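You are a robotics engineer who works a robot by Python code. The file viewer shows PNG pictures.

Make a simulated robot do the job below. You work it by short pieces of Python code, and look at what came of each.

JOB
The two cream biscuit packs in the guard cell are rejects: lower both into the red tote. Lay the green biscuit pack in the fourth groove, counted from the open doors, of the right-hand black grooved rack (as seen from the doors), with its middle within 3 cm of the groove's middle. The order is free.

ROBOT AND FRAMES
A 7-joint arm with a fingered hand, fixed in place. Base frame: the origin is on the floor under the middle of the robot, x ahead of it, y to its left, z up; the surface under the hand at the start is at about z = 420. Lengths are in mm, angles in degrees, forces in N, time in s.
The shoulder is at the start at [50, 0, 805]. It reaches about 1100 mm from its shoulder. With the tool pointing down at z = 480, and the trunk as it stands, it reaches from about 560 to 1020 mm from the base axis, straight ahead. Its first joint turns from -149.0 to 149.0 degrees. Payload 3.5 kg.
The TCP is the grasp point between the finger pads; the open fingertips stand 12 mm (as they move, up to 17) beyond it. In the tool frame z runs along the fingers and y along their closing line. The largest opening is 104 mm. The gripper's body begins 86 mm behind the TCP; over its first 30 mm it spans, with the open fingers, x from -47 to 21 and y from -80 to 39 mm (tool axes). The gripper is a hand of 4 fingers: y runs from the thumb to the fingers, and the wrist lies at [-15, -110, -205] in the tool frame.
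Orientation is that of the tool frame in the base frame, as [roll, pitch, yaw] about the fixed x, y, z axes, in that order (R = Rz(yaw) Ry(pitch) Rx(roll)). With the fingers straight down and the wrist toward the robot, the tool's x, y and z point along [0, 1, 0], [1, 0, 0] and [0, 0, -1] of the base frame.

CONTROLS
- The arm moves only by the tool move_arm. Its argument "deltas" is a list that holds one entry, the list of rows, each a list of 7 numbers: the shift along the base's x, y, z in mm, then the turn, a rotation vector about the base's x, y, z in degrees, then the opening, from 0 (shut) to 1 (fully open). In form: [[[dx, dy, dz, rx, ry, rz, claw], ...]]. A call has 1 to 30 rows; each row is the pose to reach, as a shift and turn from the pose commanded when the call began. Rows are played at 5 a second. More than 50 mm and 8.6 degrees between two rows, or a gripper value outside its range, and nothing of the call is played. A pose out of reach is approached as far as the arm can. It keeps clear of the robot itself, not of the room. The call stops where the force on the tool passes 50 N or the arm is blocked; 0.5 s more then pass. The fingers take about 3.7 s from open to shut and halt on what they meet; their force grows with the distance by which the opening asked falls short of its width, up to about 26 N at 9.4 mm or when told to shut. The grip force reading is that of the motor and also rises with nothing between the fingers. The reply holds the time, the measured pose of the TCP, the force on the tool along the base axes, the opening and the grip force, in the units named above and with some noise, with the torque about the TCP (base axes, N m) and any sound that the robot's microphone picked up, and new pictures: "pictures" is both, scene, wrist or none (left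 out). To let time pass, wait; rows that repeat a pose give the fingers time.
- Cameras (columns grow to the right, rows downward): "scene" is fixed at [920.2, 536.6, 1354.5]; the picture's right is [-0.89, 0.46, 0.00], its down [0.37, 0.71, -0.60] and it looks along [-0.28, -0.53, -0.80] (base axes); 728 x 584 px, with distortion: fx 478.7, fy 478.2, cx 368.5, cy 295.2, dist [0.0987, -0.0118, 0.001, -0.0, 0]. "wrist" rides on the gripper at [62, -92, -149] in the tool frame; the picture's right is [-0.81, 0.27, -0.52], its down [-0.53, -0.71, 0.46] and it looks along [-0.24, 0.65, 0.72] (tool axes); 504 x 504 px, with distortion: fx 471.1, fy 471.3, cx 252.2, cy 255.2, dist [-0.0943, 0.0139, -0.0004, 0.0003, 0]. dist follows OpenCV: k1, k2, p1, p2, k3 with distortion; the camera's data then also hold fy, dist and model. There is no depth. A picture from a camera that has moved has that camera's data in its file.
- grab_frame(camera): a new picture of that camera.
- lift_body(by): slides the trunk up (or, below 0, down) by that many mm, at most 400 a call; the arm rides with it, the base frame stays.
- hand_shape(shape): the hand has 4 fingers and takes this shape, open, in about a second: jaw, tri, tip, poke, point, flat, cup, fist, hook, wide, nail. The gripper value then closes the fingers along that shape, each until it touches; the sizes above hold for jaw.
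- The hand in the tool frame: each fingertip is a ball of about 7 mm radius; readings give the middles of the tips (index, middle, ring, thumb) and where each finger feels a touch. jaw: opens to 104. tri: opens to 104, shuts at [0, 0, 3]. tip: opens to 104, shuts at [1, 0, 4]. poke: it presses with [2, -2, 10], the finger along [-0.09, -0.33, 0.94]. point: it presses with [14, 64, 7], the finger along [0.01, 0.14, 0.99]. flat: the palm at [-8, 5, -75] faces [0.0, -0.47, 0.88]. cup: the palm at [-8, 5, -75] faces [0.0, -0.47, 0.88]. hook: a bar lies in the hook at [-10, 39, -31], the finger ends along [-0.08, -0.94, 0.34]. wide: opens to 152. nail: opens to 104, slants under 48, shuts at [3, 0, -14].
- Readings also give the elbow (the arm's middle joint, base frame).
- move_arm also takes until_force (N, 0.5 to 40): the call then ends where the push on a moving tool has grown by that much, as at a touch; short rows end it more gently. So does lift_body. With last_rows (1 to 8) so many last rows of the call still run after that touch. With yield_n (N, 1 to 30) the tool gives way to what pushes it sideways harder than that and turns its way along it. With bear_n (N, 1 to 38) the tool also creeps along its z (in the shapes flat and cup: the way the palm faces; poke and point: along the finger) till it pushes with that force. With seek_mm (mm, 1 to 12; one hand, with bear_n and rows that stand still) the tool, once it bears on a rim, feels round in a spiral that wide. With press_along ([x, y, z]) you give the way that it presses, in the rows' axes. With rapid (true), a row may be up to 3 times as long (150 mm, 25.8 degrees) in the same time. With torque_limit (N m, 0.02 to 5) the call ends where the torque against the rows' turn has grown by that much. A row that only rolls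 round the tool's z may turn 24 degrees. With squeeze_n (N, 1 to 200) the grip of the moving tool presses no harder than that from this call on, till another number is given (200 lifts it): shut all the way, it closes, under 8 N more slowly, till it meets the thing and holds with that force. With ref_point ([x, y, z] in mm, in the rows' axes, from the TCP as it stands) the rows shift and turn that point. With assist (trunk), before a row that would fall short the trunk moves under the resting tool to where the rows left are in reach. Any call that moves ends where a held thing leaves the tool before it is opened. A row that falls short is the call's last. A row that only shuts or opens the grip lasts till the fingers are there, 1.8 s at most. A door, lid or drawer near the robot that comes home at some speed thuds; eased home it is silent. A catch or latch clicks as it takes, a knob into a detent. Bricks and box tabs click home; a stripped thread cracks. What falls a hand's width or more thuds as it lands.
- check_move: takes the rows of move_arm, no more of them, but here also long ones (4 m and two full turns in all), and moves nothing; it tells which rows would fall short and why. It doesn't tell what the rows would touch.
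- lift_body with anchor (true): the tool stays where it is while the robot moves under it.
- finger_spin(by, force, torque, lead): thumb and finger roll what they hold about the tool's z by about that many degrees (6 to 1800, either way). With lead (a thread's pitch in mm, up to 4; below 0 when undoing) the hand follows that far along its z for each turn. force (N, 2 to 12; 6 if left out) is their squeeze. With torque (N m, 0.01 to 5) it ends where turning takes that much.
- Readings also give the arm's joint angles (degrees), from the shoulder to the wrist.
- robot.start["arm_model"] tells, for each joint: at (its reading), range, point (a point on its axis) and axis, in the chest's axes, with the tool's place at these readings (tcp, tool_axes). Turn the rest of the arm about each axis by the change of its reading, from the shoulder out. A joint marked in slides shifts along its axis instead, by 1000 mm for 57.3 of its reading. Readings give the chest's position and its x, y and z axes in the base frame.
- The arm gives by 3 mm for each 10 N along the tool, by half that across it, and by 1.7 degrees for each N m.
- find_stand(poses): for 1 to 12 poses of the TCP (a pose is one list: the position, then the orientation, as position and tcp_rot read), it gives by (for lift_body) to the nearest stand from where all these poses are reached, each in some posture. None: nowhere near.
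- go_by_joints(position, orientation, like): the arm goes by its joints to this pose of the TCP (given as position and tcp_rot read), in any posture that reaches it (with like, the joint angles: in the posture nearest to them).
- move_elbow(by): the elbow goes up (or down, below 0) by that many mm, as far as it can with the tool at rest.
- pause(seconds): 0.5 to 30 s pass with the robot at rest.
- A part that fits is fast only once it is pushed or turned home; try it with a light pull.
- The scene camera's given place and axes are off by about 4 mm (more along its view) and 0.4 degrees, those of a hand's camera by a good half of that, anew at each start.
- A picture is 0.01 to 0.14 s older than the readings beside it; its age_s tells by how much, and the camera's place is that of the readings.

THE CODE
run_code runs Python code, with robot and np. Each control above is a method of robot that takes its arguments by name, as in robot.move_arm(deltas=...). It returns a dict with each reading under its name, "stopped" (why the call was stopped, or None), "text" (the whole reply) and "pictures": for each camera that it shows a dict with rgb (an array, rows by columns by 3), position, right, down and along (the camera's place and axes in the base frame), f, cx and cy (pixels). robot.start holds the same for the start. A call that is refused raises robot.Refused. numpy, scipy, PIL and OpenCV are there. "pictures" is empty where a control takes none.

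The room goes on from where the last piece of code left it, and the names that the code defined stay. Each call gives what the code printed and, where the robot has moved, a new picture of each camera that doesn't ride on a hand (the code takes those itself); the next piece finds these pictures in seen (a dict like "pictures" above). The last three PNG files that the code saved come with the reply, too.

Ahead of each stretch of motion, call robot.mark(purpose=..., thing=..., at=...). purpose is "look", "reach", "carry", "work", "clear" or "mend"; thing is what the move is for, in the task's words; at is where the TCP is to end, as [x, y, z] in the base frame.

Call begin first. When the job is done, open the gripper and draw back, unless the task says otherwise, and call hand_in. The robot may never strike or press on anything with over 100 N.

Request:
begin()

```text
The code runs in /workdir/runs/start0.
clock: 0.0
position: [541.9, 283.7, 876.0]
tcp_rot: [180.0, 0.0, 89.9]
ft_force: [0.2, -0.1, 0.0]
wrist_torque: [-0.01, -0.01, 0.03]
width: 103.7
finger_force: 0.0
shape: jaw
fingertips: [[5.8, 58.2, 3.4], [-11.1, 58.9, 3.8], [-28.4, 59.5, 0.4], [-0.1, -59.3, 1.3]]
joint angles: [-35.1, 120.7, 4.1, 4.1, -20.2, -89.1, 29.6]
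elbow: [361.7, 218.5, 1030.3]
trunk travel left (down, up): [-290.0, 420.0]
chest position: [-1.0, 1.7, 803.8]
chest axes: [[1.0, -0.0002, 0.0005], [0.0002, 1.0, -0.0008], [-0.0005, 0.0008, 1.0]]
at 0 s; pictures: scene
```

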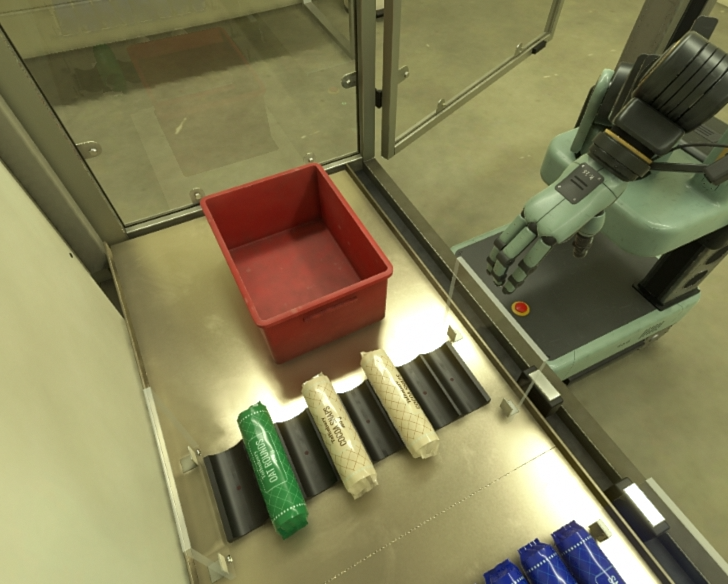

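```python
from PIL import Image
import cv2
print({k:v for k,v in robot.start.items() if k not in ('pictures',)})
s=robot.grab_frame(camera='scene'); w=robot.grab_frame(camera='wrist')
S=s['pictures']['scene']; W=w['pictures']['wrist']
print({k:v for k,v in S.items() if k!='rgb'}); print({k:v for k,v in W.items() if k!='rgb'})
Image.fromarray(S['rgb']).resize((1456,1168),Image.LANCZOS).save('s.png')
Image.fromarray(W['rgb']).resize((1008,1008),Image.LANCZOS).save('w.png')
```

```text
{'stopped': None, 'text': 'clock: 0.0\nposition: [541.9, 283.7, 876.0]\ntcp_rot: [180.0, 0.0, 89.9]\nft_force: [0.2, -0.1, 0.0]\nwrist_torque: [-0.01, -0.01, 0.03]\nwidth: 103.7\nfinger_force: 0.0\nshape: jaw\nfingertips: [[5.8, 58.2, 3.4], [-11.1, 58.9, 3.8], [-28.4, 59.5, 0.4], [-0.1, -59.3, 1.3]]\njoint angles: [-35.1, 120.7, 4.1, 4.1, -20.2, -89.1, 29.6]\nelbow: [361.7, 218.5, 1030.3]\ntrunk travel left (down, up): [-290.0, 420.0]\nchest position: [-1.0, 1.7, 803.8]\nchest axes: [[1.0, -0.0002, 0.0005], [0.0002, 1.0, -0.0008], [-0.0005, 0.0008, 1.0]]', 'clock': 0.0, 'position': [541.9, 283.7, 876.0], 'tcp_rot': [180.0, 0.0, 89.9], 'ft_force': [0.2, -0.1, 0.0], 'wrist_torque': [-0.01, -0.01, 0.03], 'width': 103.7, 'finger_force': 0.0, 'shape': 'jaw', 'fingertips': [[5.8, 58.2, 3.4], [-11.1, 58.9, 3.8], [-28.4, 59.5, 0.4], [-0.1, -59.3, 1.3]], 'joint angles': [-35.1, 120.7, 4.1, 4.1, -20.2, -89.1, 29.6], 'elbow': [361.7, 218.5, 1030.3], 'trunk travel left (down, up)': [-290.0, 420.0], 'chest position': [-1.0, 1.7, 803.8], 'chest axes': [[1.0, -0.0002, 0.0005], [0.0002, 1.0, -0.0008], [-0.0005, 0.0008, 1.0]], 'arm_model': {'at': [-35.08, 120.68, 4.08, 4.08, -20.24, -89.08, 29.63], 'range': [[-147.0, 147.0], [38.0, 138.0], [0.0, 14.0], [0.0, 14.0], [-164.0, 164.0], [-115.0, 115.0], [-172.0,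 172.0]], 'point': [[50.4, -0.5, -129.4], [50.4, -0.6, 0.6], [297.7, 172.8, 179.8], [361.9, 217.8, 226.4], [361.9, 217.8, 226.4], [432.3, 267.2, 277.4], [471.4, 267.3, 225.5]], 'axis': [[-0.0005, 0.0008, -1.0], [0.5748, -0.8183, -0.001], [0.7041, 0.4939, 0.5103], [0.7041, 0.4939, 0.5103], [0.7041, 0.4939, 0.5103], [0.395, -0.8695, 0.2966], [0.6014, 0.0006, -0.799]], 'slides': [False, False, True, True, False, False, False], 'tcp': [542.7, 282.4, 72.1], 'tool_axes': [[0.0001, 1.0, 0.0009], [1.0, -0.0001, -0.0005], [-0.0005, 0.0009, -1.0]]}}
{'position': array([ 920.2,  536.6, 1354.5]), 'right': array([-0.8857,  0.4642,  0.    ]), 'down': array([ 0.3721,  0.7101, -0.5977]), 'along': array([-0.2774, -0.5294, -0.8017]), 'f': 478.7, 'cx': 368.5, 'cy': 295.2, 'fy': 478.2, 'dist': array([ 0.0987, -0.0118,  0.001 , -0.    ,  0.    ]), 'model': 'radial', 'age_s': 0.09}
{'position': array([ 450.6,  344.6, 1024. ]), 'right': array([ 0.2738, -0.8099,  0.5188]), 'down': array([-0.7139, -0.5326, -0.4546]), 'along': array([ 0.6445, -0.2459, -0.724 ]), 'f': 471.1, 'cx': 252.2, 'cy': 255.2, 'fy': 471.3, 'dist': array([-0.0943,  0.0139, -0.0004,  0.0003,  0.    ]), 'model': 'radial', 'age_s': 0.019}
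at 0 s; pictures: s.png, w.png
```

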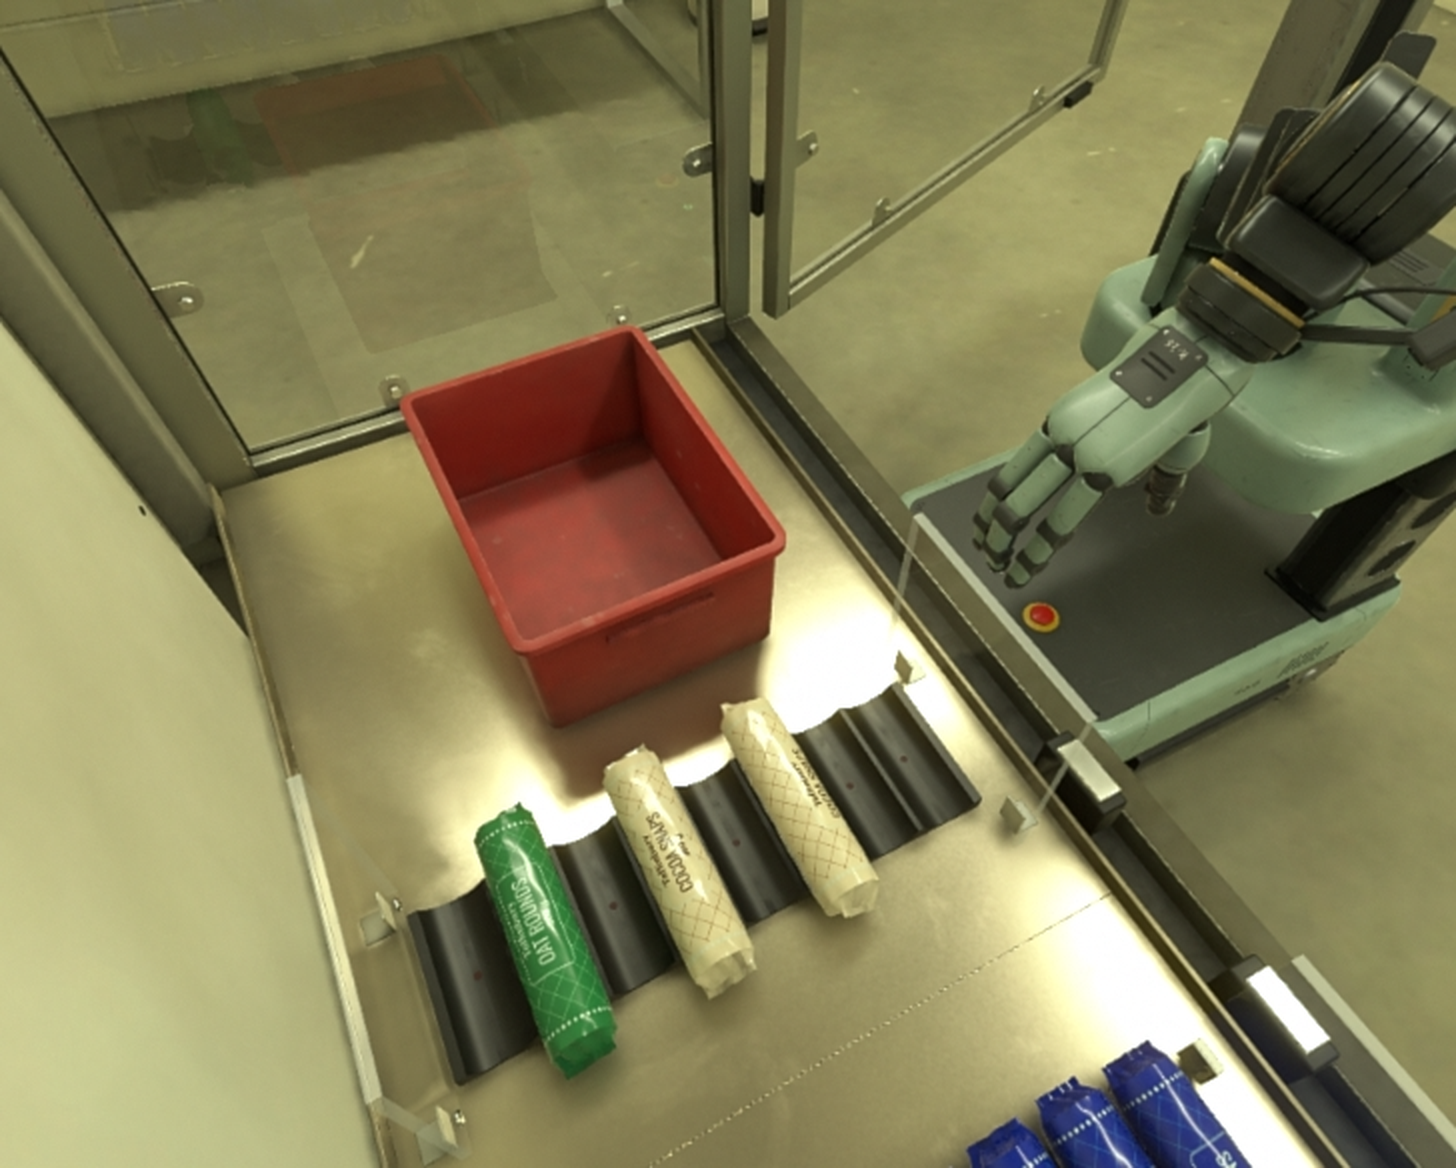

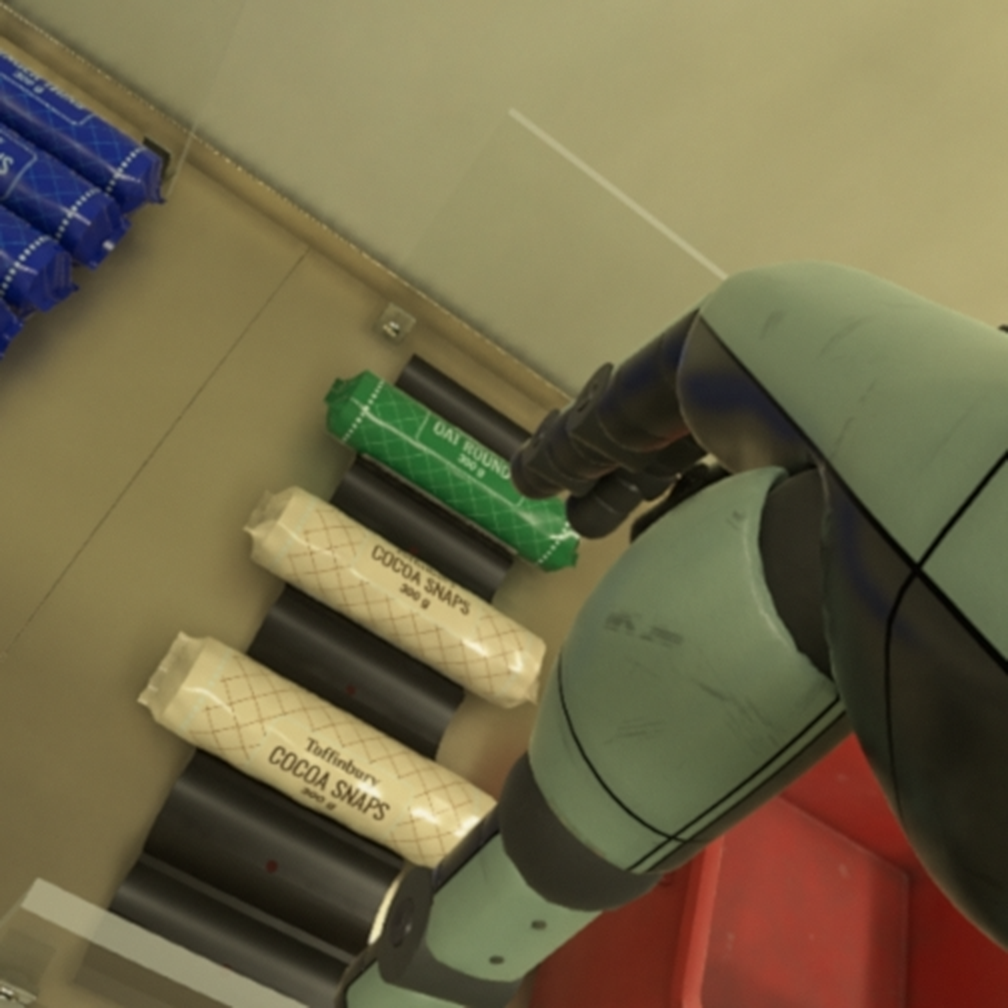

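```python
def ray(C,u,v):
    K=np.array([[C['f'],0,C['cx']],[0,C['fy'],C['cy']],[0,0,1]])
    p=cv2.undistortPointsIter(np.array([[[u,v]]],float),K,np.array(C['dist'],float),None,None,(3,50,1e-9))[0,0]
    d=np.array(C['right'])*p[0]+np.array(C['down'])*p[1]+np.array(C['along'])
    return np.array(C['position'],float),d/np.linalg.norm(d)
def onz(C,u,v,z):
    o,d=ray(C,u,v); return o+d*(z-o[2])/d[2]
def proj(C,P):
    P=np.atleast_2d(np.array(P,float))-np.array(C['position'])
    Q=np.stack([P@C['right'],P@C['down'],P@C['along']],1)
    K=np.array([[C['f'],0,C['cx']],[0,C['fy'],C['cy']],[0,0,1]])
    return cv2.projectPoints(Q,np.zeros(3),np.zeros(3),K,np.array(C['dist'],float))[0][:,0]
def tri(*obs):
    A=np.zeros((3,3));b=np.zeros(3);rs=[]
    for C,u,v in obs:
        o,d=ray(C,u,v);M=np.eye(3)-np.outer(d,d);A+=M;b+=M@o;rs.append((o,M))
    p=np.linalg.solve(A,b)
    return p.round(1),[round(float(np.linalg.norm(M@(p-o))),1) for o,M in rs]
def crop(C,box,k,name,grid=True):
    x0,y0,x1,y1=box
    im=np.array(Image.fromarray(C['rgb'][y0:y1,x0:x1]).resize(((x1-x0)*k,(y1-y0)*k),Image.BICUBIC))
    if grid:
        for x in range((x0+19)//20*20,x1,20):
            X=int((x-x0+.5)*k); cv2.line(im,(X,0),(X,8),(255,0,255),1); cv2.putText(im,str(x),(X-12,20),0,.4,(255,0,255),1)
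            for y in range((y0+19)//20*20,y1,20): cv2.circle(im,(X,int((y-y0+.5)*k)),1,(255,0,255),-1)
        for y in range((y0+19)//20*20,y1,20):
            Y=int((y-y0+.5)*k); cv2.line(im,(0,Y),(8,Y),(255,0,255),1); cv2.putText(im,str(y),(10,Y+4),0,.4,(255,0,255),1)
    Image.fromarray(im).save(name)
S0,W0=S,W
crop(S,(170,360,390,584),6,'a.png'); crop(S,(340,240,570,470),6,'b.png'); crop(W,(0,140,320,504),4,'c.png')
```

```text
at 0 s; pictures: a.png, b.png, c.png
```

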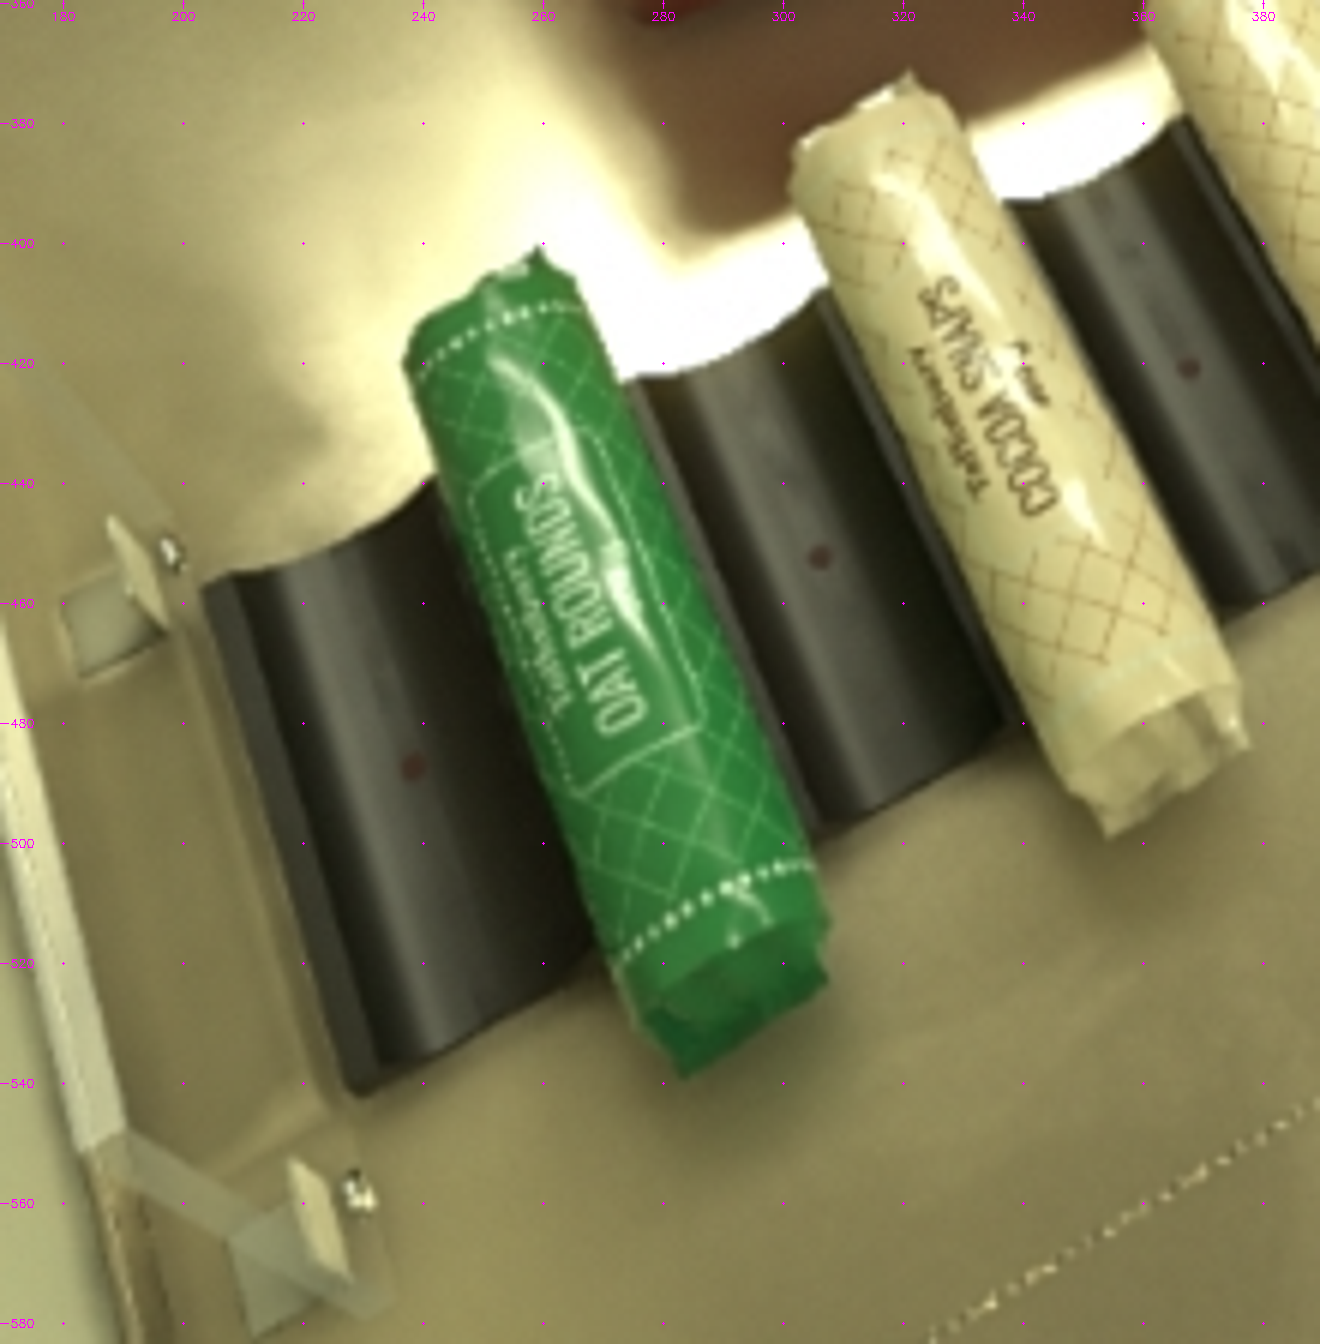

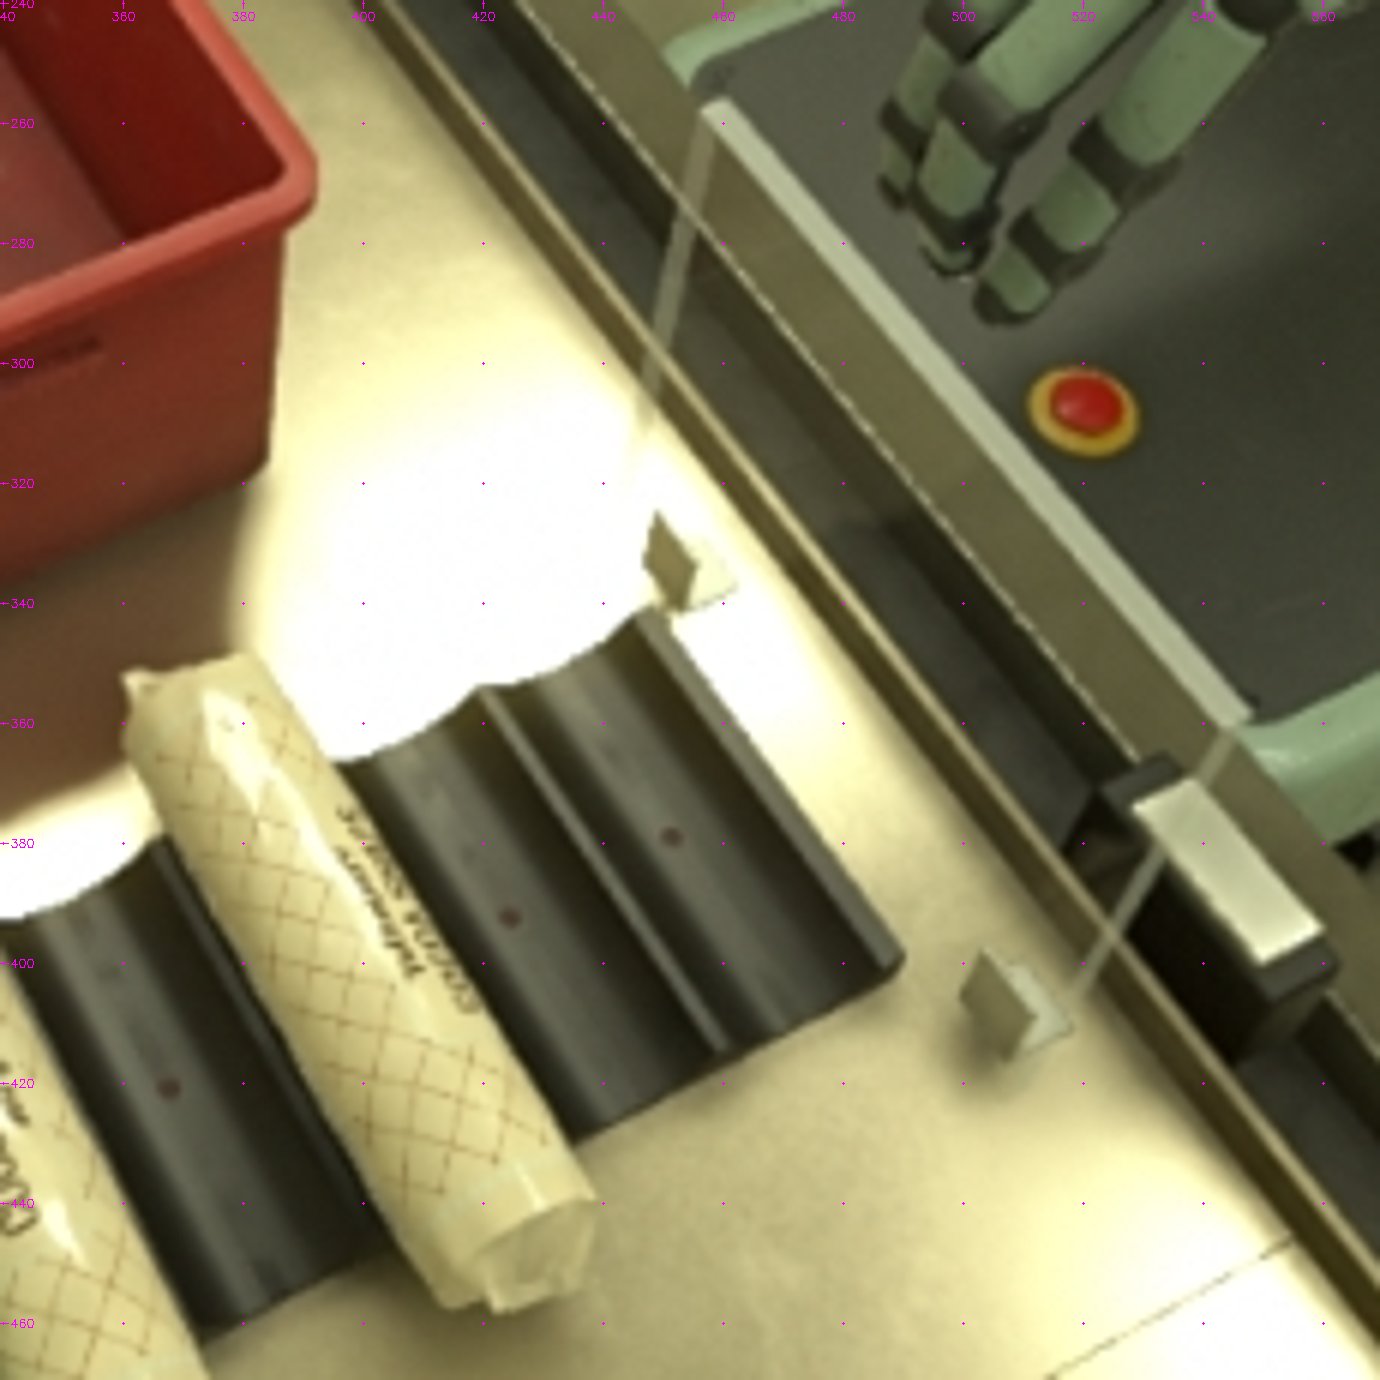

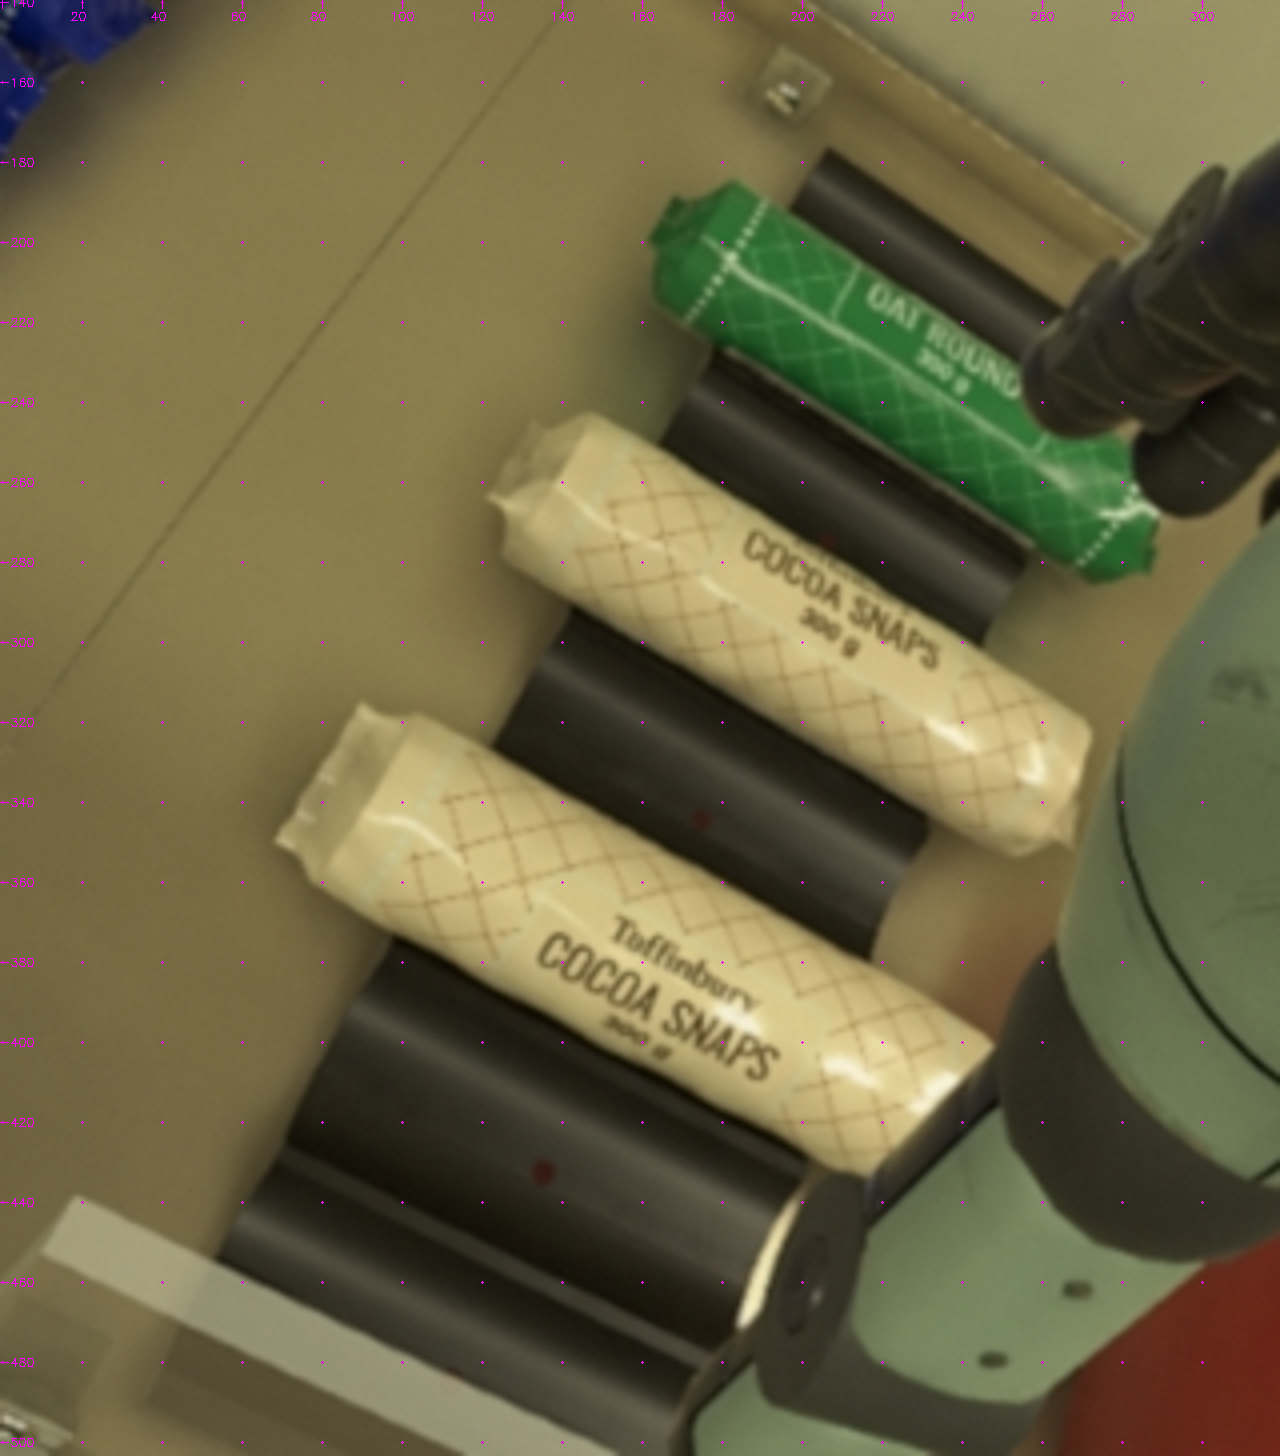

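```python
def A(x,y): return (S0,170+x/6-.5,360+y/6-.5)
def B(x,y): return (S0,340+x/6-.5,240+y/6-.5)
def Cc(x,y): return (W0,x/4-.5,140+y/4-.5)
def S2(x,y): return (S0,x/2-.5,y/2-.5)
def W2(x,y): return (W0,x/2-.5,y/2-.5)
print('dot2',tri(B(511,917),Cc(543,1172)))
print('dot4',tri(B(169,1088),Cc(702,820)))
print('dot6',tri(A(821,557),Cc(828,543)))
print('dot1',tri(B(671,837),Cc(453,1379)))
print('rack far corner',tri(A(352,1092),Cc(829,148)))
print('ridge12',tri(B(722,1052),Cc(283,1152)))
print('near plate top +y',tri(B(1238,720),Cc(60,1225)))
print('far plate top +y',tri(A(103,1140),W2(513,113)))
print('bolt',tri(A(358,1190),Cc(785,97)))
print('cream3 fin',tri(B(598,1196),Cc(277,840)),tri(B(497,1310),Cc(362,705)))
print('cream5 fin',tri(A(1248,746),Cc(487,497)),tri(A(1110,836),Cc(538,424)))
print('green text O',tri(A(622,715),Cc(878,295)))
print('cream5 text C',tri(A(1040,503),Cc(756,548)),'S',tri(A(937,292),Cc(930,655)))
for z in (500,510,520,530,540):
    print(z,[onz(*o,z).round(0)[:2] for o in (B(671,837),B(511,917),B(169,1088),A(821,557),A(414,767))])
crop(S0,(180,140,420,380),5,'a.png'); crop(W0,(240,340,504,504),4,'c.png')
```

```text
dot2 (array([619.3, 208.3, 445.8]), [1.3, 1.3])
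dot4 (array([750.2, 207.2, 443.6]), [1.1, 1.1])
dot6 (array([880.9, 206.6, 442. ]), [1.3, 1.3])
dot1 (array([555.1, 208.6, 448.1]), [1.7, 1.7])
rack far corner (array([1051.4,  282.9,  454.4]), [2.2, 2.2])
ridge12 (array([587.5, 282.9, 457. ]), [2.5, 2.5])
near plate top +y (array([505.7, 334.3, 691.5]), [2.2, 2.2])
far plate top +y (array([1063.8,  331.5,  685.8]), [2.3, 2.3])
bolt (array([1055.3,  309.5,  461.5]), [0.8, 0.8])
cream3 fin (array([656.9, 321.3, 489.5]), [6.4, 6.4]) (array([703.7, 327.9, 487.8]), [1.6, 1.6])
cream5 fin (array([794.1, 328. , 479.7]), [1.3, 1.3]) (array([839.3, 326.7, 465.8]), [2.3, 2.3])
green text O (array([950.2, 242.8, 501.3]), [0.7, 0.7])
cream5 text C (array([819.6, 243.2, 500.3]), [1.6, 1.6]) S (array([819.4, 170.2, 501.6]), [0.5, 0.5])
500 [array([576., 229.]), array([637., 229.]), array([761., 229.]), array([883., 229.]), array([1006.,  228.])]
510 [array([580., 233.]), array([640., 233.]), array([762., 232.]), array([884., 232.]), array([1005.,  232.])]
520 [array([584., 236.]), array([644., 236.]), array([764., 236.]), array([884., 236.]), array([1004.,  236.])]
530 [array([588., 240.]), array([647., 240.]), array([766., 240.]), array([885., 240.]), array([1003.,  239.])]
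540 [array([592., 243.]), array([650., 244.]), array([768., 243.]), array([885., 243.]), array([1002.,  243.])]
at 0 s; pictures: a.png, c.png
```

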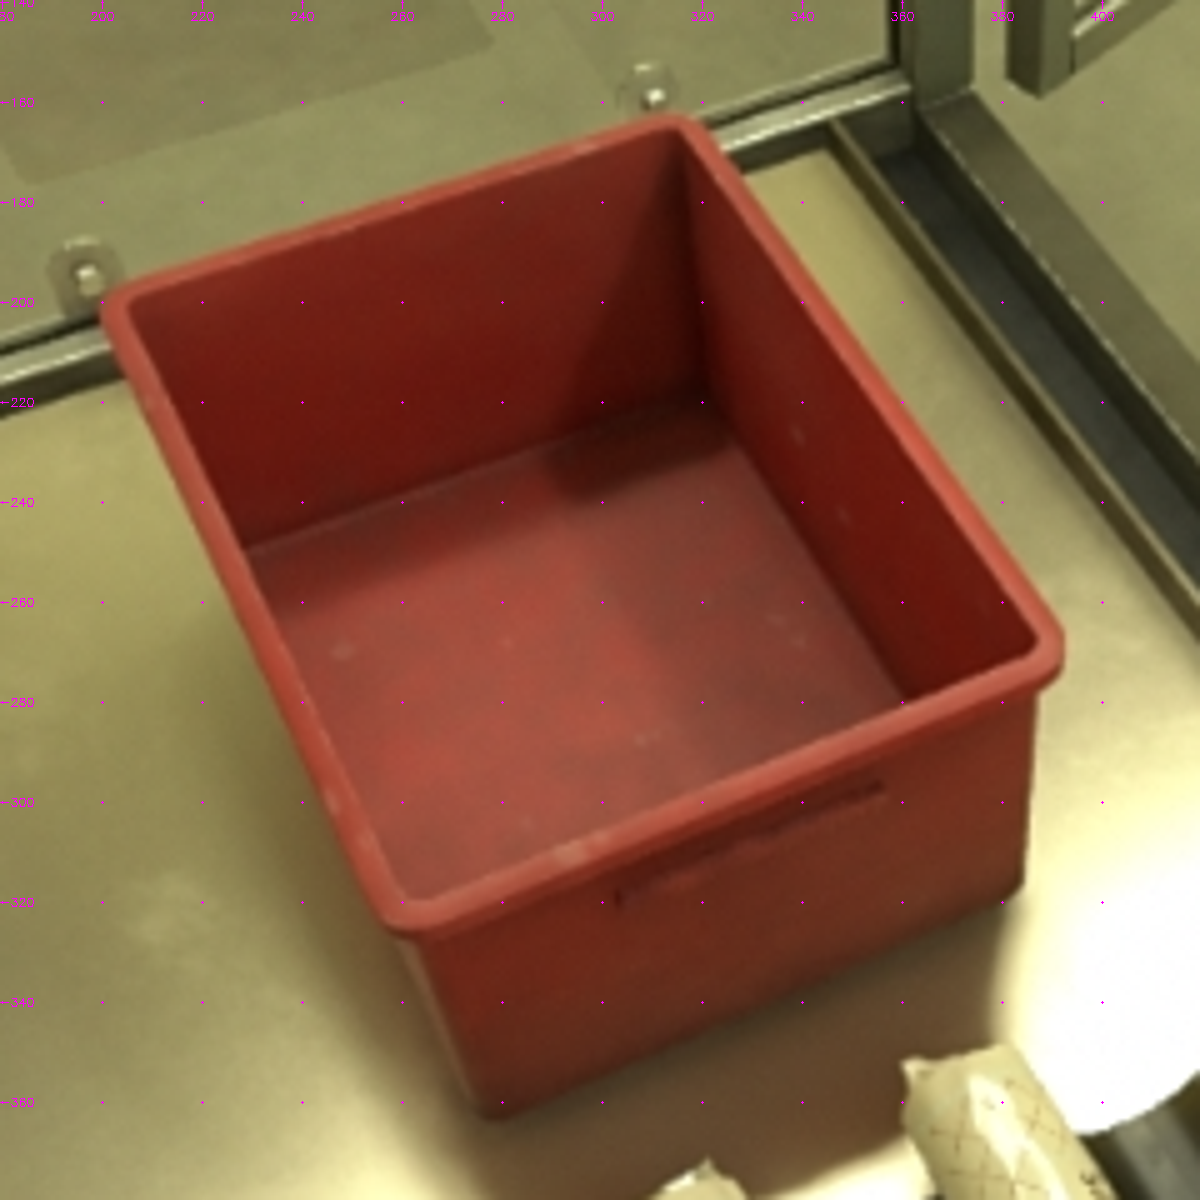

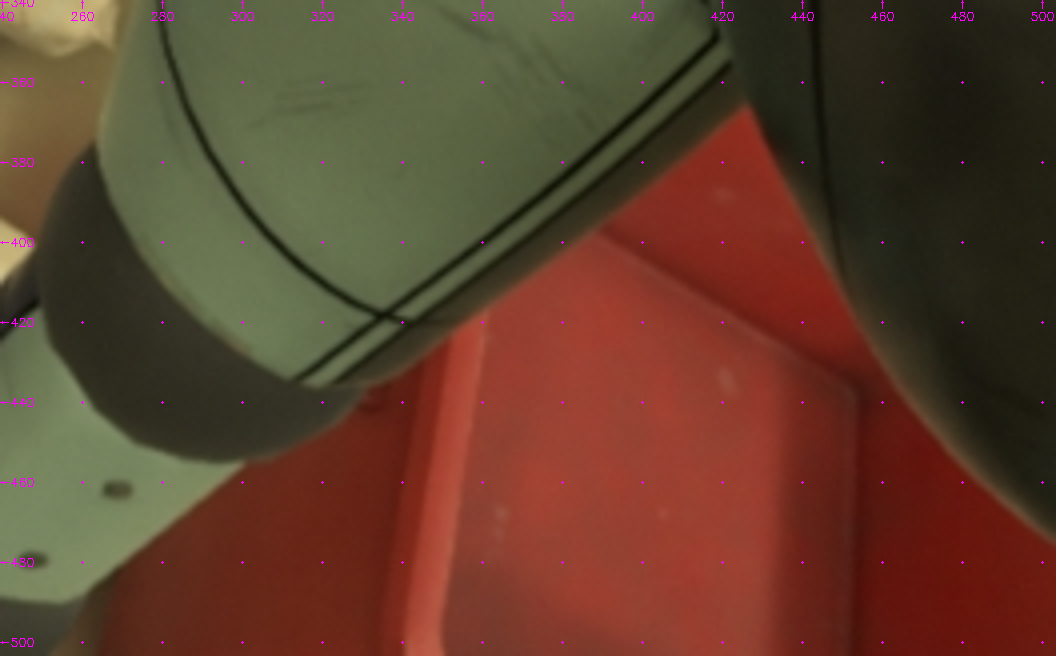

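```python
def T(x,y): return (S0,180+x/5-.5,140+y/5-.5)
def D(x,y): return (W0,240+x/4-.5,340+y/4-.5)
print('spot',tri(T(343,651),D(727,379)),tri(T(507,642),D(663,513)),tri(T(641,740),D(502,514)))
print('seam far end',onz(*W2(310,247),440), onz(*W2(10,650),440), onz(*S2(1108,895),440), onz(*S2(655,1165),440))
print('seam 420',onz(*W2(310,247),420), onz(*W2(10,650),420), onz(*S2(1108,895),420), onz(*S2(655,1165),420))
print('tote foot',[onz(*T(*p),438).round() for p in ((490,1120),(1025,888))])
print('floor corner',onz(*T(705,395),442).round(),onz(*D(857,390),442).round(),onz(*D(600,232),442).round(),onz(*D(855,650),442).round(),onz(*T(245,550),442).round(),onz(*T(905,700),442).round())
for z in (590,600,610,620,630,640):
    print(z,[onz(*T(*p),z).round()[:2] for p in ((128,300),(680,125),(1040,642),(405,905))], onz(*D(487,315),z).round()[:2],onz(*D(442,630),z).round()[:2])
# cylinder fit from silhouettes
from scipy.optimize import least_squares
def fitcyl(obs,x0):
    rs=[ray(*o) for o in obs]
    def f(p):
        c=np.array([p[0],207,p[1]]);a=np.array([0,1.,0])
        return [abs((c-o)@np.cross(d,a))/np.linalg.norm(np.cross(d,a))-p[2] for o,d in rs]
    r=least_squares(f,[x0,472,28]);return r.x.round(1),r.fun.round(1)
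print('green',fitcyl([A(437,475),A(592,920),A(622,385),A(815,860),Cc(790,212),Cc(1020,358),Cc(715,341),Cc(1030,545)],946))
print('c5',fitcyl([A(830,290),A(1030,730),A(1000,200),A(1222,620),Cc(662,443),Cc(985,640),Cc(572,605),Cc(930,818)],815))
print('c3',fitcyl([B(170,835),B(390,1240),B(337,760),B(572,1145),Cc(497,749),Cc(872,960),Cc(395,937),Cc(808,1160)],685))
print('plate near',onz(*B(717,105),690).round(),onz(*B(1238,720),690).round(),'far',onz(*S2(293,778),688).round())
print('post',onz(*S2(738,320),460).round(), 'door', onz(*S2(778,315),480).round(),onz(*S2(1100,75),480).round())
```

```text
spot (array([ 830.9, -268.8,  445.6]), [0.7, 0.7]) (array([ 758. , -237.7,  445. ]), [0.8, 0.8]) (array([ 723.9, -151.6,  445.1]), [0.2, 0.2])
seam far end [1105.69462924  406.93248815  440.        ] [661.63693489 405.49295669 440.        ] [460.13175182 412.38933156 440.        ] [930.28347837 411.92245456 440.        ]
seam 420 [1128.12937681  409.0671624   420.        ] [668.86422718 407.57833192 420.        ] [450.07011709 409.67285986 420.        ] [930.50400277 409.19577232 420.        ]
tote foot [array([861.,   3., 438.]), array([600.,   4., 438.])]
floor corner [ 599. -354.  442.] [ 865. -358.  442.] [ 866. -188.  442.] [ 745. -361.  442.] [ 852. -359.  442.] [ 600. -117.  442.]
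590 [array([ 861., -387.]), array([ 584., -387.]), array([588., -13.]), array([866., -11.])] [711. -11.] [616. -12.]
600 [array([ 862., -375.]), array([ 589., -375.]), array([592.,  -6.]), array([867.,  -3.])] [705.  -3.] [612.  -4.]
610 [array([ 863., -363.]), array([ 593., -363.]), array([596.,   2.]), array([867.,   4.])] [699.   6.] [609.   5.]
620 [array([ 863., -351.]), array([ 597., -351.]), array([601.,   9.]), array([868.,  11.])] [693.  14.] [605.  13.]
630 [array([ 864., -339.]), array([ 602., -339.]), array([605.,  16.]), array([869.,  18.])] [687.  22.] [601.  21.]
640 [array([ 865., -326.]), array([ 606., -327.]), array([610.,  23.]), array([870.,  25.])] [681.  30.] [597.  29.]
green (array([946.5, 475.9,  29.9]), array([-0.3,  0.7,  0.2,  0.2, -1.7,  1.3, -0.2, -0.2]))
c5 (array([815.7, 476. ,  31.7]), array([-1. ,  0.2, -1.2,  0.3, -0.4,  1.3,  0.5,  0.4]))
c3 (array([684.6, 475.8,  31.5]), array([-1.8,  1.3,  0.5, -1. , -0. ,  0.5, -0.2,  0.7]))
plate near [503.  97. 690.] [504. 336. 690.] far [1063.   96.  688.]
post [ 380. -494.  460.] door [ 336. -454.  480.] [-497. -766.  480.]
at 0 s; pictures: none, as the robot has not moved
```

```python
from scipy.spatial.transform import Rotation as Rot
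M=robot.start['arm_model']; CH=np.array(robot.start['chest position'])
def fk(q,lift=0):
    R=np.eye(3);t=np.zeros(3);pts=[];axs=[]
    for i in range(7):
        p=np.array(M['point'][i]);a=np.array(M['axis'][i]);a=a/np.linalg.norm(a);d=q[i]-M['at'][i]
        if M['slides'][i]: Ri=np.eye(3);ti=a*d*1000/57.3
        else: Ri=Rot.from_rotvec(a*np.radians(d)).as_matrix();ti=p-Ri@p
        t=R@ti+t;R=R@Ri
        pts.append(R@p+t+CH+[0,0,lift]);axs.append(R@a)
    return R@np.array(M['tcp'])+t+CH+[0,0,lift],R@np.array(M['tool_axes']).T,np.array(pts),np.array(axs)
R0=np.array([[0,1,0],[1,0,0],[0,0,-1.]]).T
def Rt(tilt,yaw=0): return Rot.from_euler('z',yaw,degrees=True).as_matrix()@Rot.from_euler('y',tilt,degrees=True).as_matrix()@R0
def ik(P,R,lift,q0=None):
    q0=np.array(M['at'] if q0 is None else q0,float)
    ex=lambda v:[v[0],v[1],v[2],v[2],v[3],v[4],v[5]]
    def f(v):
        p,r,_,_=fk(ex(v),lift);return np.r_[p-P,200*Rot.from_matrix(r@R.T).as_rotvec()]
    r=least_squares(f,q0[[0,1,2,4,5,6]]);return np.array(ex(r.x))
def platedist(a,b):
    s=a+np.linspace(0,1,200)[:,None]*(b-a)
    c=np.clip(s,[500,95,430],[510,337,692]);return np.linalg.norm(s-c,axis=1).min()
print(Rt(12)@[-15,-110,-205])
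for lift in (0,300,400):
  for tilt in (0,12):
    for P in ((685,210,478),(750,210,478),(946,210,478),(685,-190,478),(780,-190,478),(750,0,680)):
        q=ik(np.array(P),Rt(tilt),lift);_,_,pts,ax=fk(q,lift)
        print(lift,tilt,P,q.round(0),'wrist',pts[5].round(),'plate',round(platedist(pts[1],pts[5])))
p,r,pts,ax=fk(M['at'])
im=np.array(Image.fromarray(S0['rgb']).resize((728*4,584*4),Image.BICUBIC))
def circ(im,C,c,a,rad,col,k=4):
    u=np.cross(a,[0.3,0.2,1]);u/=np.linalg.norm(u);v=np.cross(a,u)
    th=np.linspace(0,2*np.pi,60);P=c+rad*(np.outer(np.cos(th),u)+np.outer(np.sin(th),v))
    cv2.polylines(im,[((proj(C,P)+.5)*k).astype(np.int32)],True,col,1)
for s in(-35,35):circ(im,S0,pts[5]+s*ax[5],ax[5],40,(255,0,0))
circ(im,S0,pts[6],ax[6],35,(0,255,0));circ(im,S0,pts[4],ax[4],40,(0,255,255));circ(im,S0,pts[2],ax[4],40,(0,255,255))
for t in robot.start['fingertips']:
    cv2.circle(im,tuple(((proj(S0,np.array(robot.start['position'])+R0@t)[0]+.5)*4).astype(int)),5,(255,0,255),-1)
Image.fromarray(im[0:1300,1800:]).save('a.png')
```

```text
[-64.97433946 -15.         223.39054414]
0 0 (685, 210, 478) [-20.  78.   5.   5. -18. -44.  29.] wrist [574. 195. 683.] plate 6
0 0 (750, 210, 478) [-18.  79.   7.   7. -16. -44.  26.] wrist [639. 195. 683.] plate 18
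0 0 (946, 210, 478) [-14.  82.  12.  12. -12. -46.  19.] wrist [835. 195. 683.] plate 41
0 0 (685, -190, 478) [ 21.  78.   5.   5.  18. -44. -31.] wrist [ 574. -205.  683.] plate 254
0 0 (780, -190, 478) [ 18.  80.   8.   8.  16. -45. -26.] wrist [ 669. -205.  683.] plate 234
0 0 (750, 0, 680) [  2.  98.   6.   6.   1. -61.  -2.] wrist [639. -15. 885.] plate 202
0 12 (685, 210, 478) [-19.  80.   6.   6.  -9. -57.  22.] wrist [620. 195. 702.] plate 29
0 12 (750, 210, 478) [-17.  81.   8.   8.  -8. -57.  20.] wrist [685. 195. 702.] plate 37
0 12 (946, 210, 478) [-13.  83.  13.  13.  -6. -59.  15.] wrist [881. 195. 702.] plate 55
0 12 (685, -190, 478) [ 20.  80.   6.   6.  10. -57. -24.] wrist [ 620. -205.  702.] plate 246
0 12 (780, -190, 478) [ 17.  82.   9.   9.   8. -58. -20.] wrist [ 715. -205.  702.] plate 229
0 12 (750, 0, 680) [  1.  99.   7.   7.   1. -74.  -1.] wrist [685. -15. 904.] plate 209
300 0 (685, 210, 478) [-20.  53.   9.   9. -35. -21.  49.] wrist [575. 195. 683.] plate 34
300 0 (750, 210, 478) [-18.  56.  10.  10. -29. -23.  42.] wrist [640. 195. 683.] plate 68
300 0 (946, 210, 478) [-14.  63.  15.  15. -18. -28.  27.] wrist [835. 195. 683.] plate 146
300 0 (685, -190, 478) [ 21.  53.   9.   9.  36. -22. -51.] wrist [ 574. -205.  683.] plate 271
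300 0 (780, -190, 478) [ 18.  57.  11.  11.  28. -24. -40.] wrist [ 669. -205.  683.] plate 266
300 0 (750, 0, 680) [  2.  70.   7.   7.   2. -33.  -3.] wrist [639. -15. 885.] plate 251
300 12 (685, 210, 478) [-19.  56.   9.   9. -14. -33.  29.] wrist [620. 195. 702.] plate 71
300 12 (750, 210, 478) [-17.  59.  11.  11. -12. -35.  26.] wrist [685. 195. 702.] plate 102
300 12 (946, 210, 478) [-13.  65.  16.  16.  -9. -41.  18.] wrist [881. 195. 702.] plate 170
300 12 (685, -190, 478) [ 20.  56.   9.   9.  15. -34. -31.] wrist [ 620. -205.  702.] plate 273
300 12 (780, -190, 478) [ 17.  60.  12.  12.  12. -37. -25.] wrist [ 715. -205.  702.] plate 272
300 12 (750, 0, 680) [  1.  72.   8.   8.   1. -47.  -2.] wrist [685. -15. 904.] plate 276
400 0 (685, 210, 478) [-20.  47.  10.  10. -46. -17.  61.] wrist [575. 195. 683.] plate 39
400 0 (750, 210, 478) [-18.  50.  12.  12. -38. -18.  51.] wrist [640. 195. 683.] plate 79
400 0 (946, 210, 478) [-14.  57.  16.  16. -22. -23.  32.] wrist [836. 195. 683.] plate 173
400 0 (685, -190, 478) [ 21.  47.  11.  11.  47. -18. -63.] wrist [ 574. -205.  683.] plate 277
400 0 (780, -190, 478) [ 18.  51.  12.  12.  35. -19. -49.] wrist [ 669. -205.  683.] plate 276
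400 0 (750, 0, 680) [  2.  62.   8.   8.   2. -25.  -3.] wrist [639. -15. 885.] plate 256
400 12 (685, 210, 478) [-19.  50.  11.  11. -17. -27.  33.] wrist [620. 195. 702.] plate 80
400 12 (750, 210, 478) [-17.  53.  12.  12. -15. -30.  28.] wrist [685. 195. 702.] plate 116
400 12 (946, 210, 478) [-13.  60.  17.  17. -10. -35.  20.] wrist [881. 195. 702.] plate 200
400 12 (685, -190, 478) [ 20.  50.  11.  11.  18. -28. -34.] wrist [ 620. -205.  702.] plate 281
400 12 (780, -190, 478) [ 17.  54.  13.  13.  14. -31. -28.] wrist [ 715. -205.  702.] plate 285
400 12 (750, 0, 680) [  1.  65.   9.   9.   1. -40.  -2.] wrist [685. -15. 904.] plate 287
at 0 s; pictures: a.png
```

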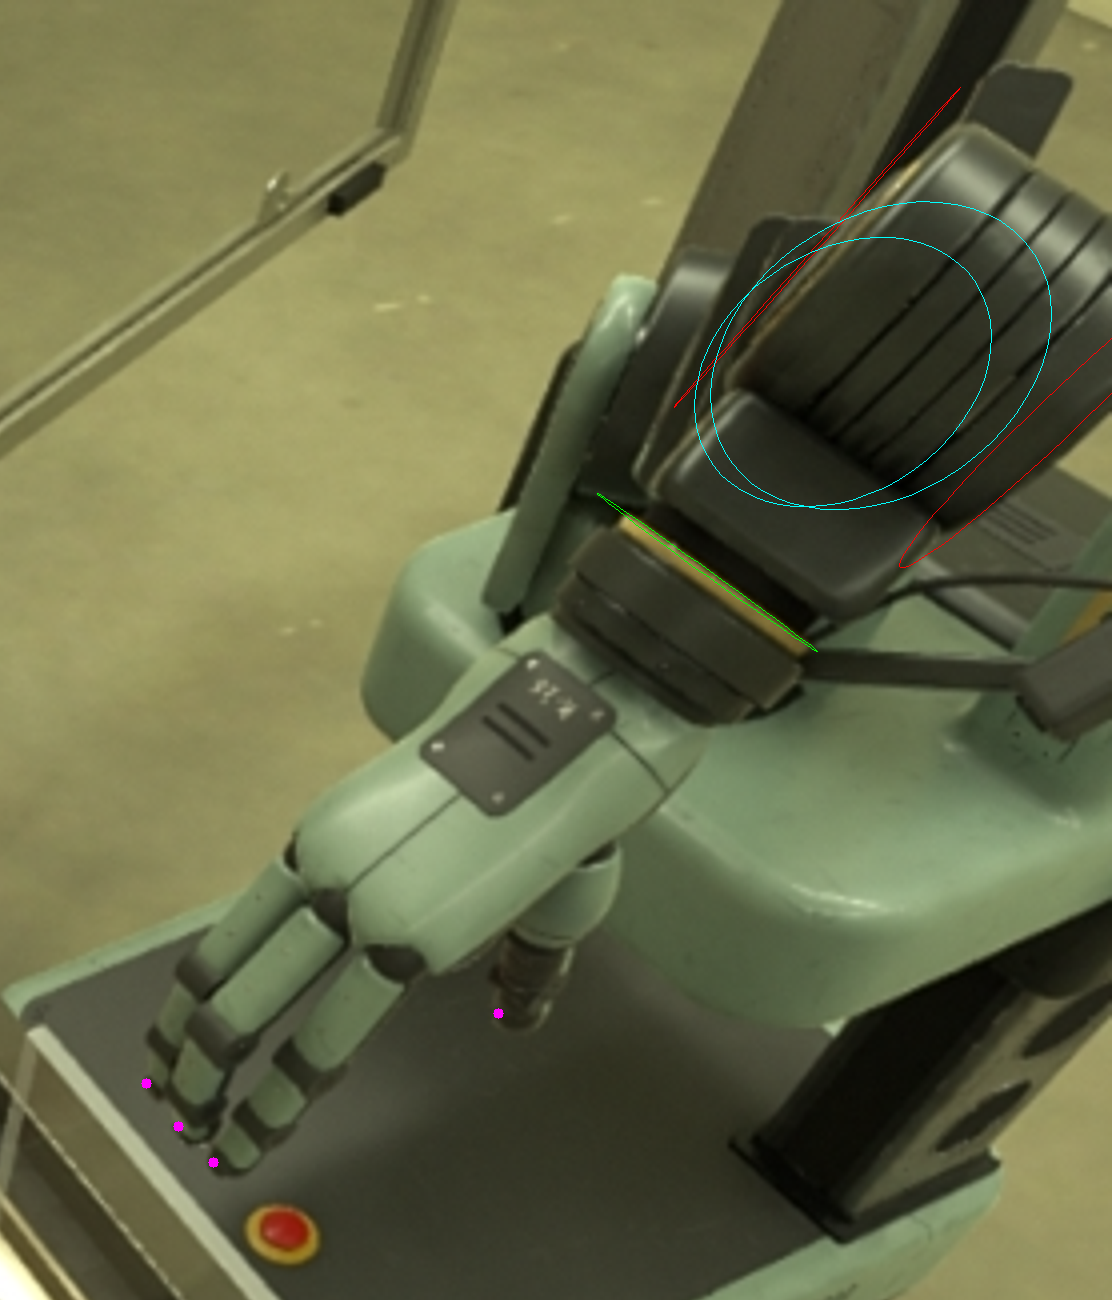

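```python
last=robot.start
def pose(r=None):
    r=r or last
    return np.array(r['position'],float),Rot.from_euler('xyz',r['tcp_rot'],degrees=True).as_matrix()
def show(r):
    global last; last=r; print(r['text']); 
    if r['stopped']: print('STOPPED',r['stopped'])
    return r
def plan(way,R1,g0,g1,vmax=42,blend=40,acc=14,rot_span=(0,1),g_span=(0,1),vend=0):
    p0,Ra=pose(); P=[p0]+[np.array(w,float) for w in way]; pts=[P[0]]
    for i in range(1,len(P)-1):
        a,b,c=P[i-1:i+2];la=np.linalg.norm(a-b);lc=np.linalg.norm(c-b)
        s=b+(a-b)/la*min(blend,la/2);e=b+(c-b)/lc*min(blend,lc/2)
        pts+=[(1-t)**2*s+2*t*(1-t)*b+t*t*e for t in np.linspace(0,1,12)]
    pts=np.array(pts+[P[-1]]);L=np.r_[0,np.cumsum(np.linalg.norm(np.diff(pts,axis=0),axis=1))]
    rv=Rot.from_matrix(R1@Ra.T).as_rotvec(degrees=True)
    for n in range(1,31):
        i=np.arange(n);v=np.minimum(vmax,np.minimum((i+.7)*acc,vend+(n-i-.5)*acc))
        if v.sum()>=L[-1]:break
    s=np.cumsum(v)/v.sum();rows=[];ab=[]
    for f in s:
        p=np.array([np.interp(f*L[-1],L,pts[:,k]) for k in range(3)])
        fr=np.clip((f-rot_span[0])/(rot_span[1]-rot_span[0]),0,1);fg=np.clip((f-g_span[0])/(g_span[1]-g_span[0]),0,1)
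        rows.append([float(x) for x in (*(p-p0),*(rv*fr),g0+(g1-g0)*fg)])
    return rows
def liftnow(): return last['chest position'][2]-CH[2]
robot.mark(purpose='reach',thing='cream biscuit pack',at=[817,212,580])
show(robot.lift_body(by=220,anchor=True))
rows=plan([(800,214,690),(817,212,580)],Rt(4),1,.88)
print(len(rows),robot.check_move(deltas=[rows])['text'])
```

```text
clock: 3.8
position: [541.8, 283.5, 875.8]
tcp_rot: [179.9, 0.1, 89.9]
ft_force: [-0.4, -0.1, 0.0]
wrist_torque: [0.03, 0.01, 0.0]
width: 103.7
finger_force: 0.0
shape: jaw
fingertips: [[5.8, 58.2, 3.4], [-11.1, 58.9, 3.8], [-28.4, 59.5, 0.4], [-0.1, -59.3, 1.3]]
joint angles: [-35.1, 97.2, 2.0, 2.0, -22.1, -67.2, 38.3]
elbow: [349.9, 211.4, 1067.5]
trunk travel left (down, up): [-510.0, 200.0]
chest position: [-0.5, 0.7, 1021.8]
chest axes: [[1.0, 0.0, 0.0006], [0.0, 1.0, -0.0008], [-0.0006, 0.0008, 1.0]]
14 every row is in reach
fingertips at the last pose, as now bent (base frame): [[875.0, 218.0, 574.0], [876.0, 201.0, 572.0], [876.0, 184.0, 576.0], [758.0, 212.0, 583.0]]
at 4 s; pictures: scene
```

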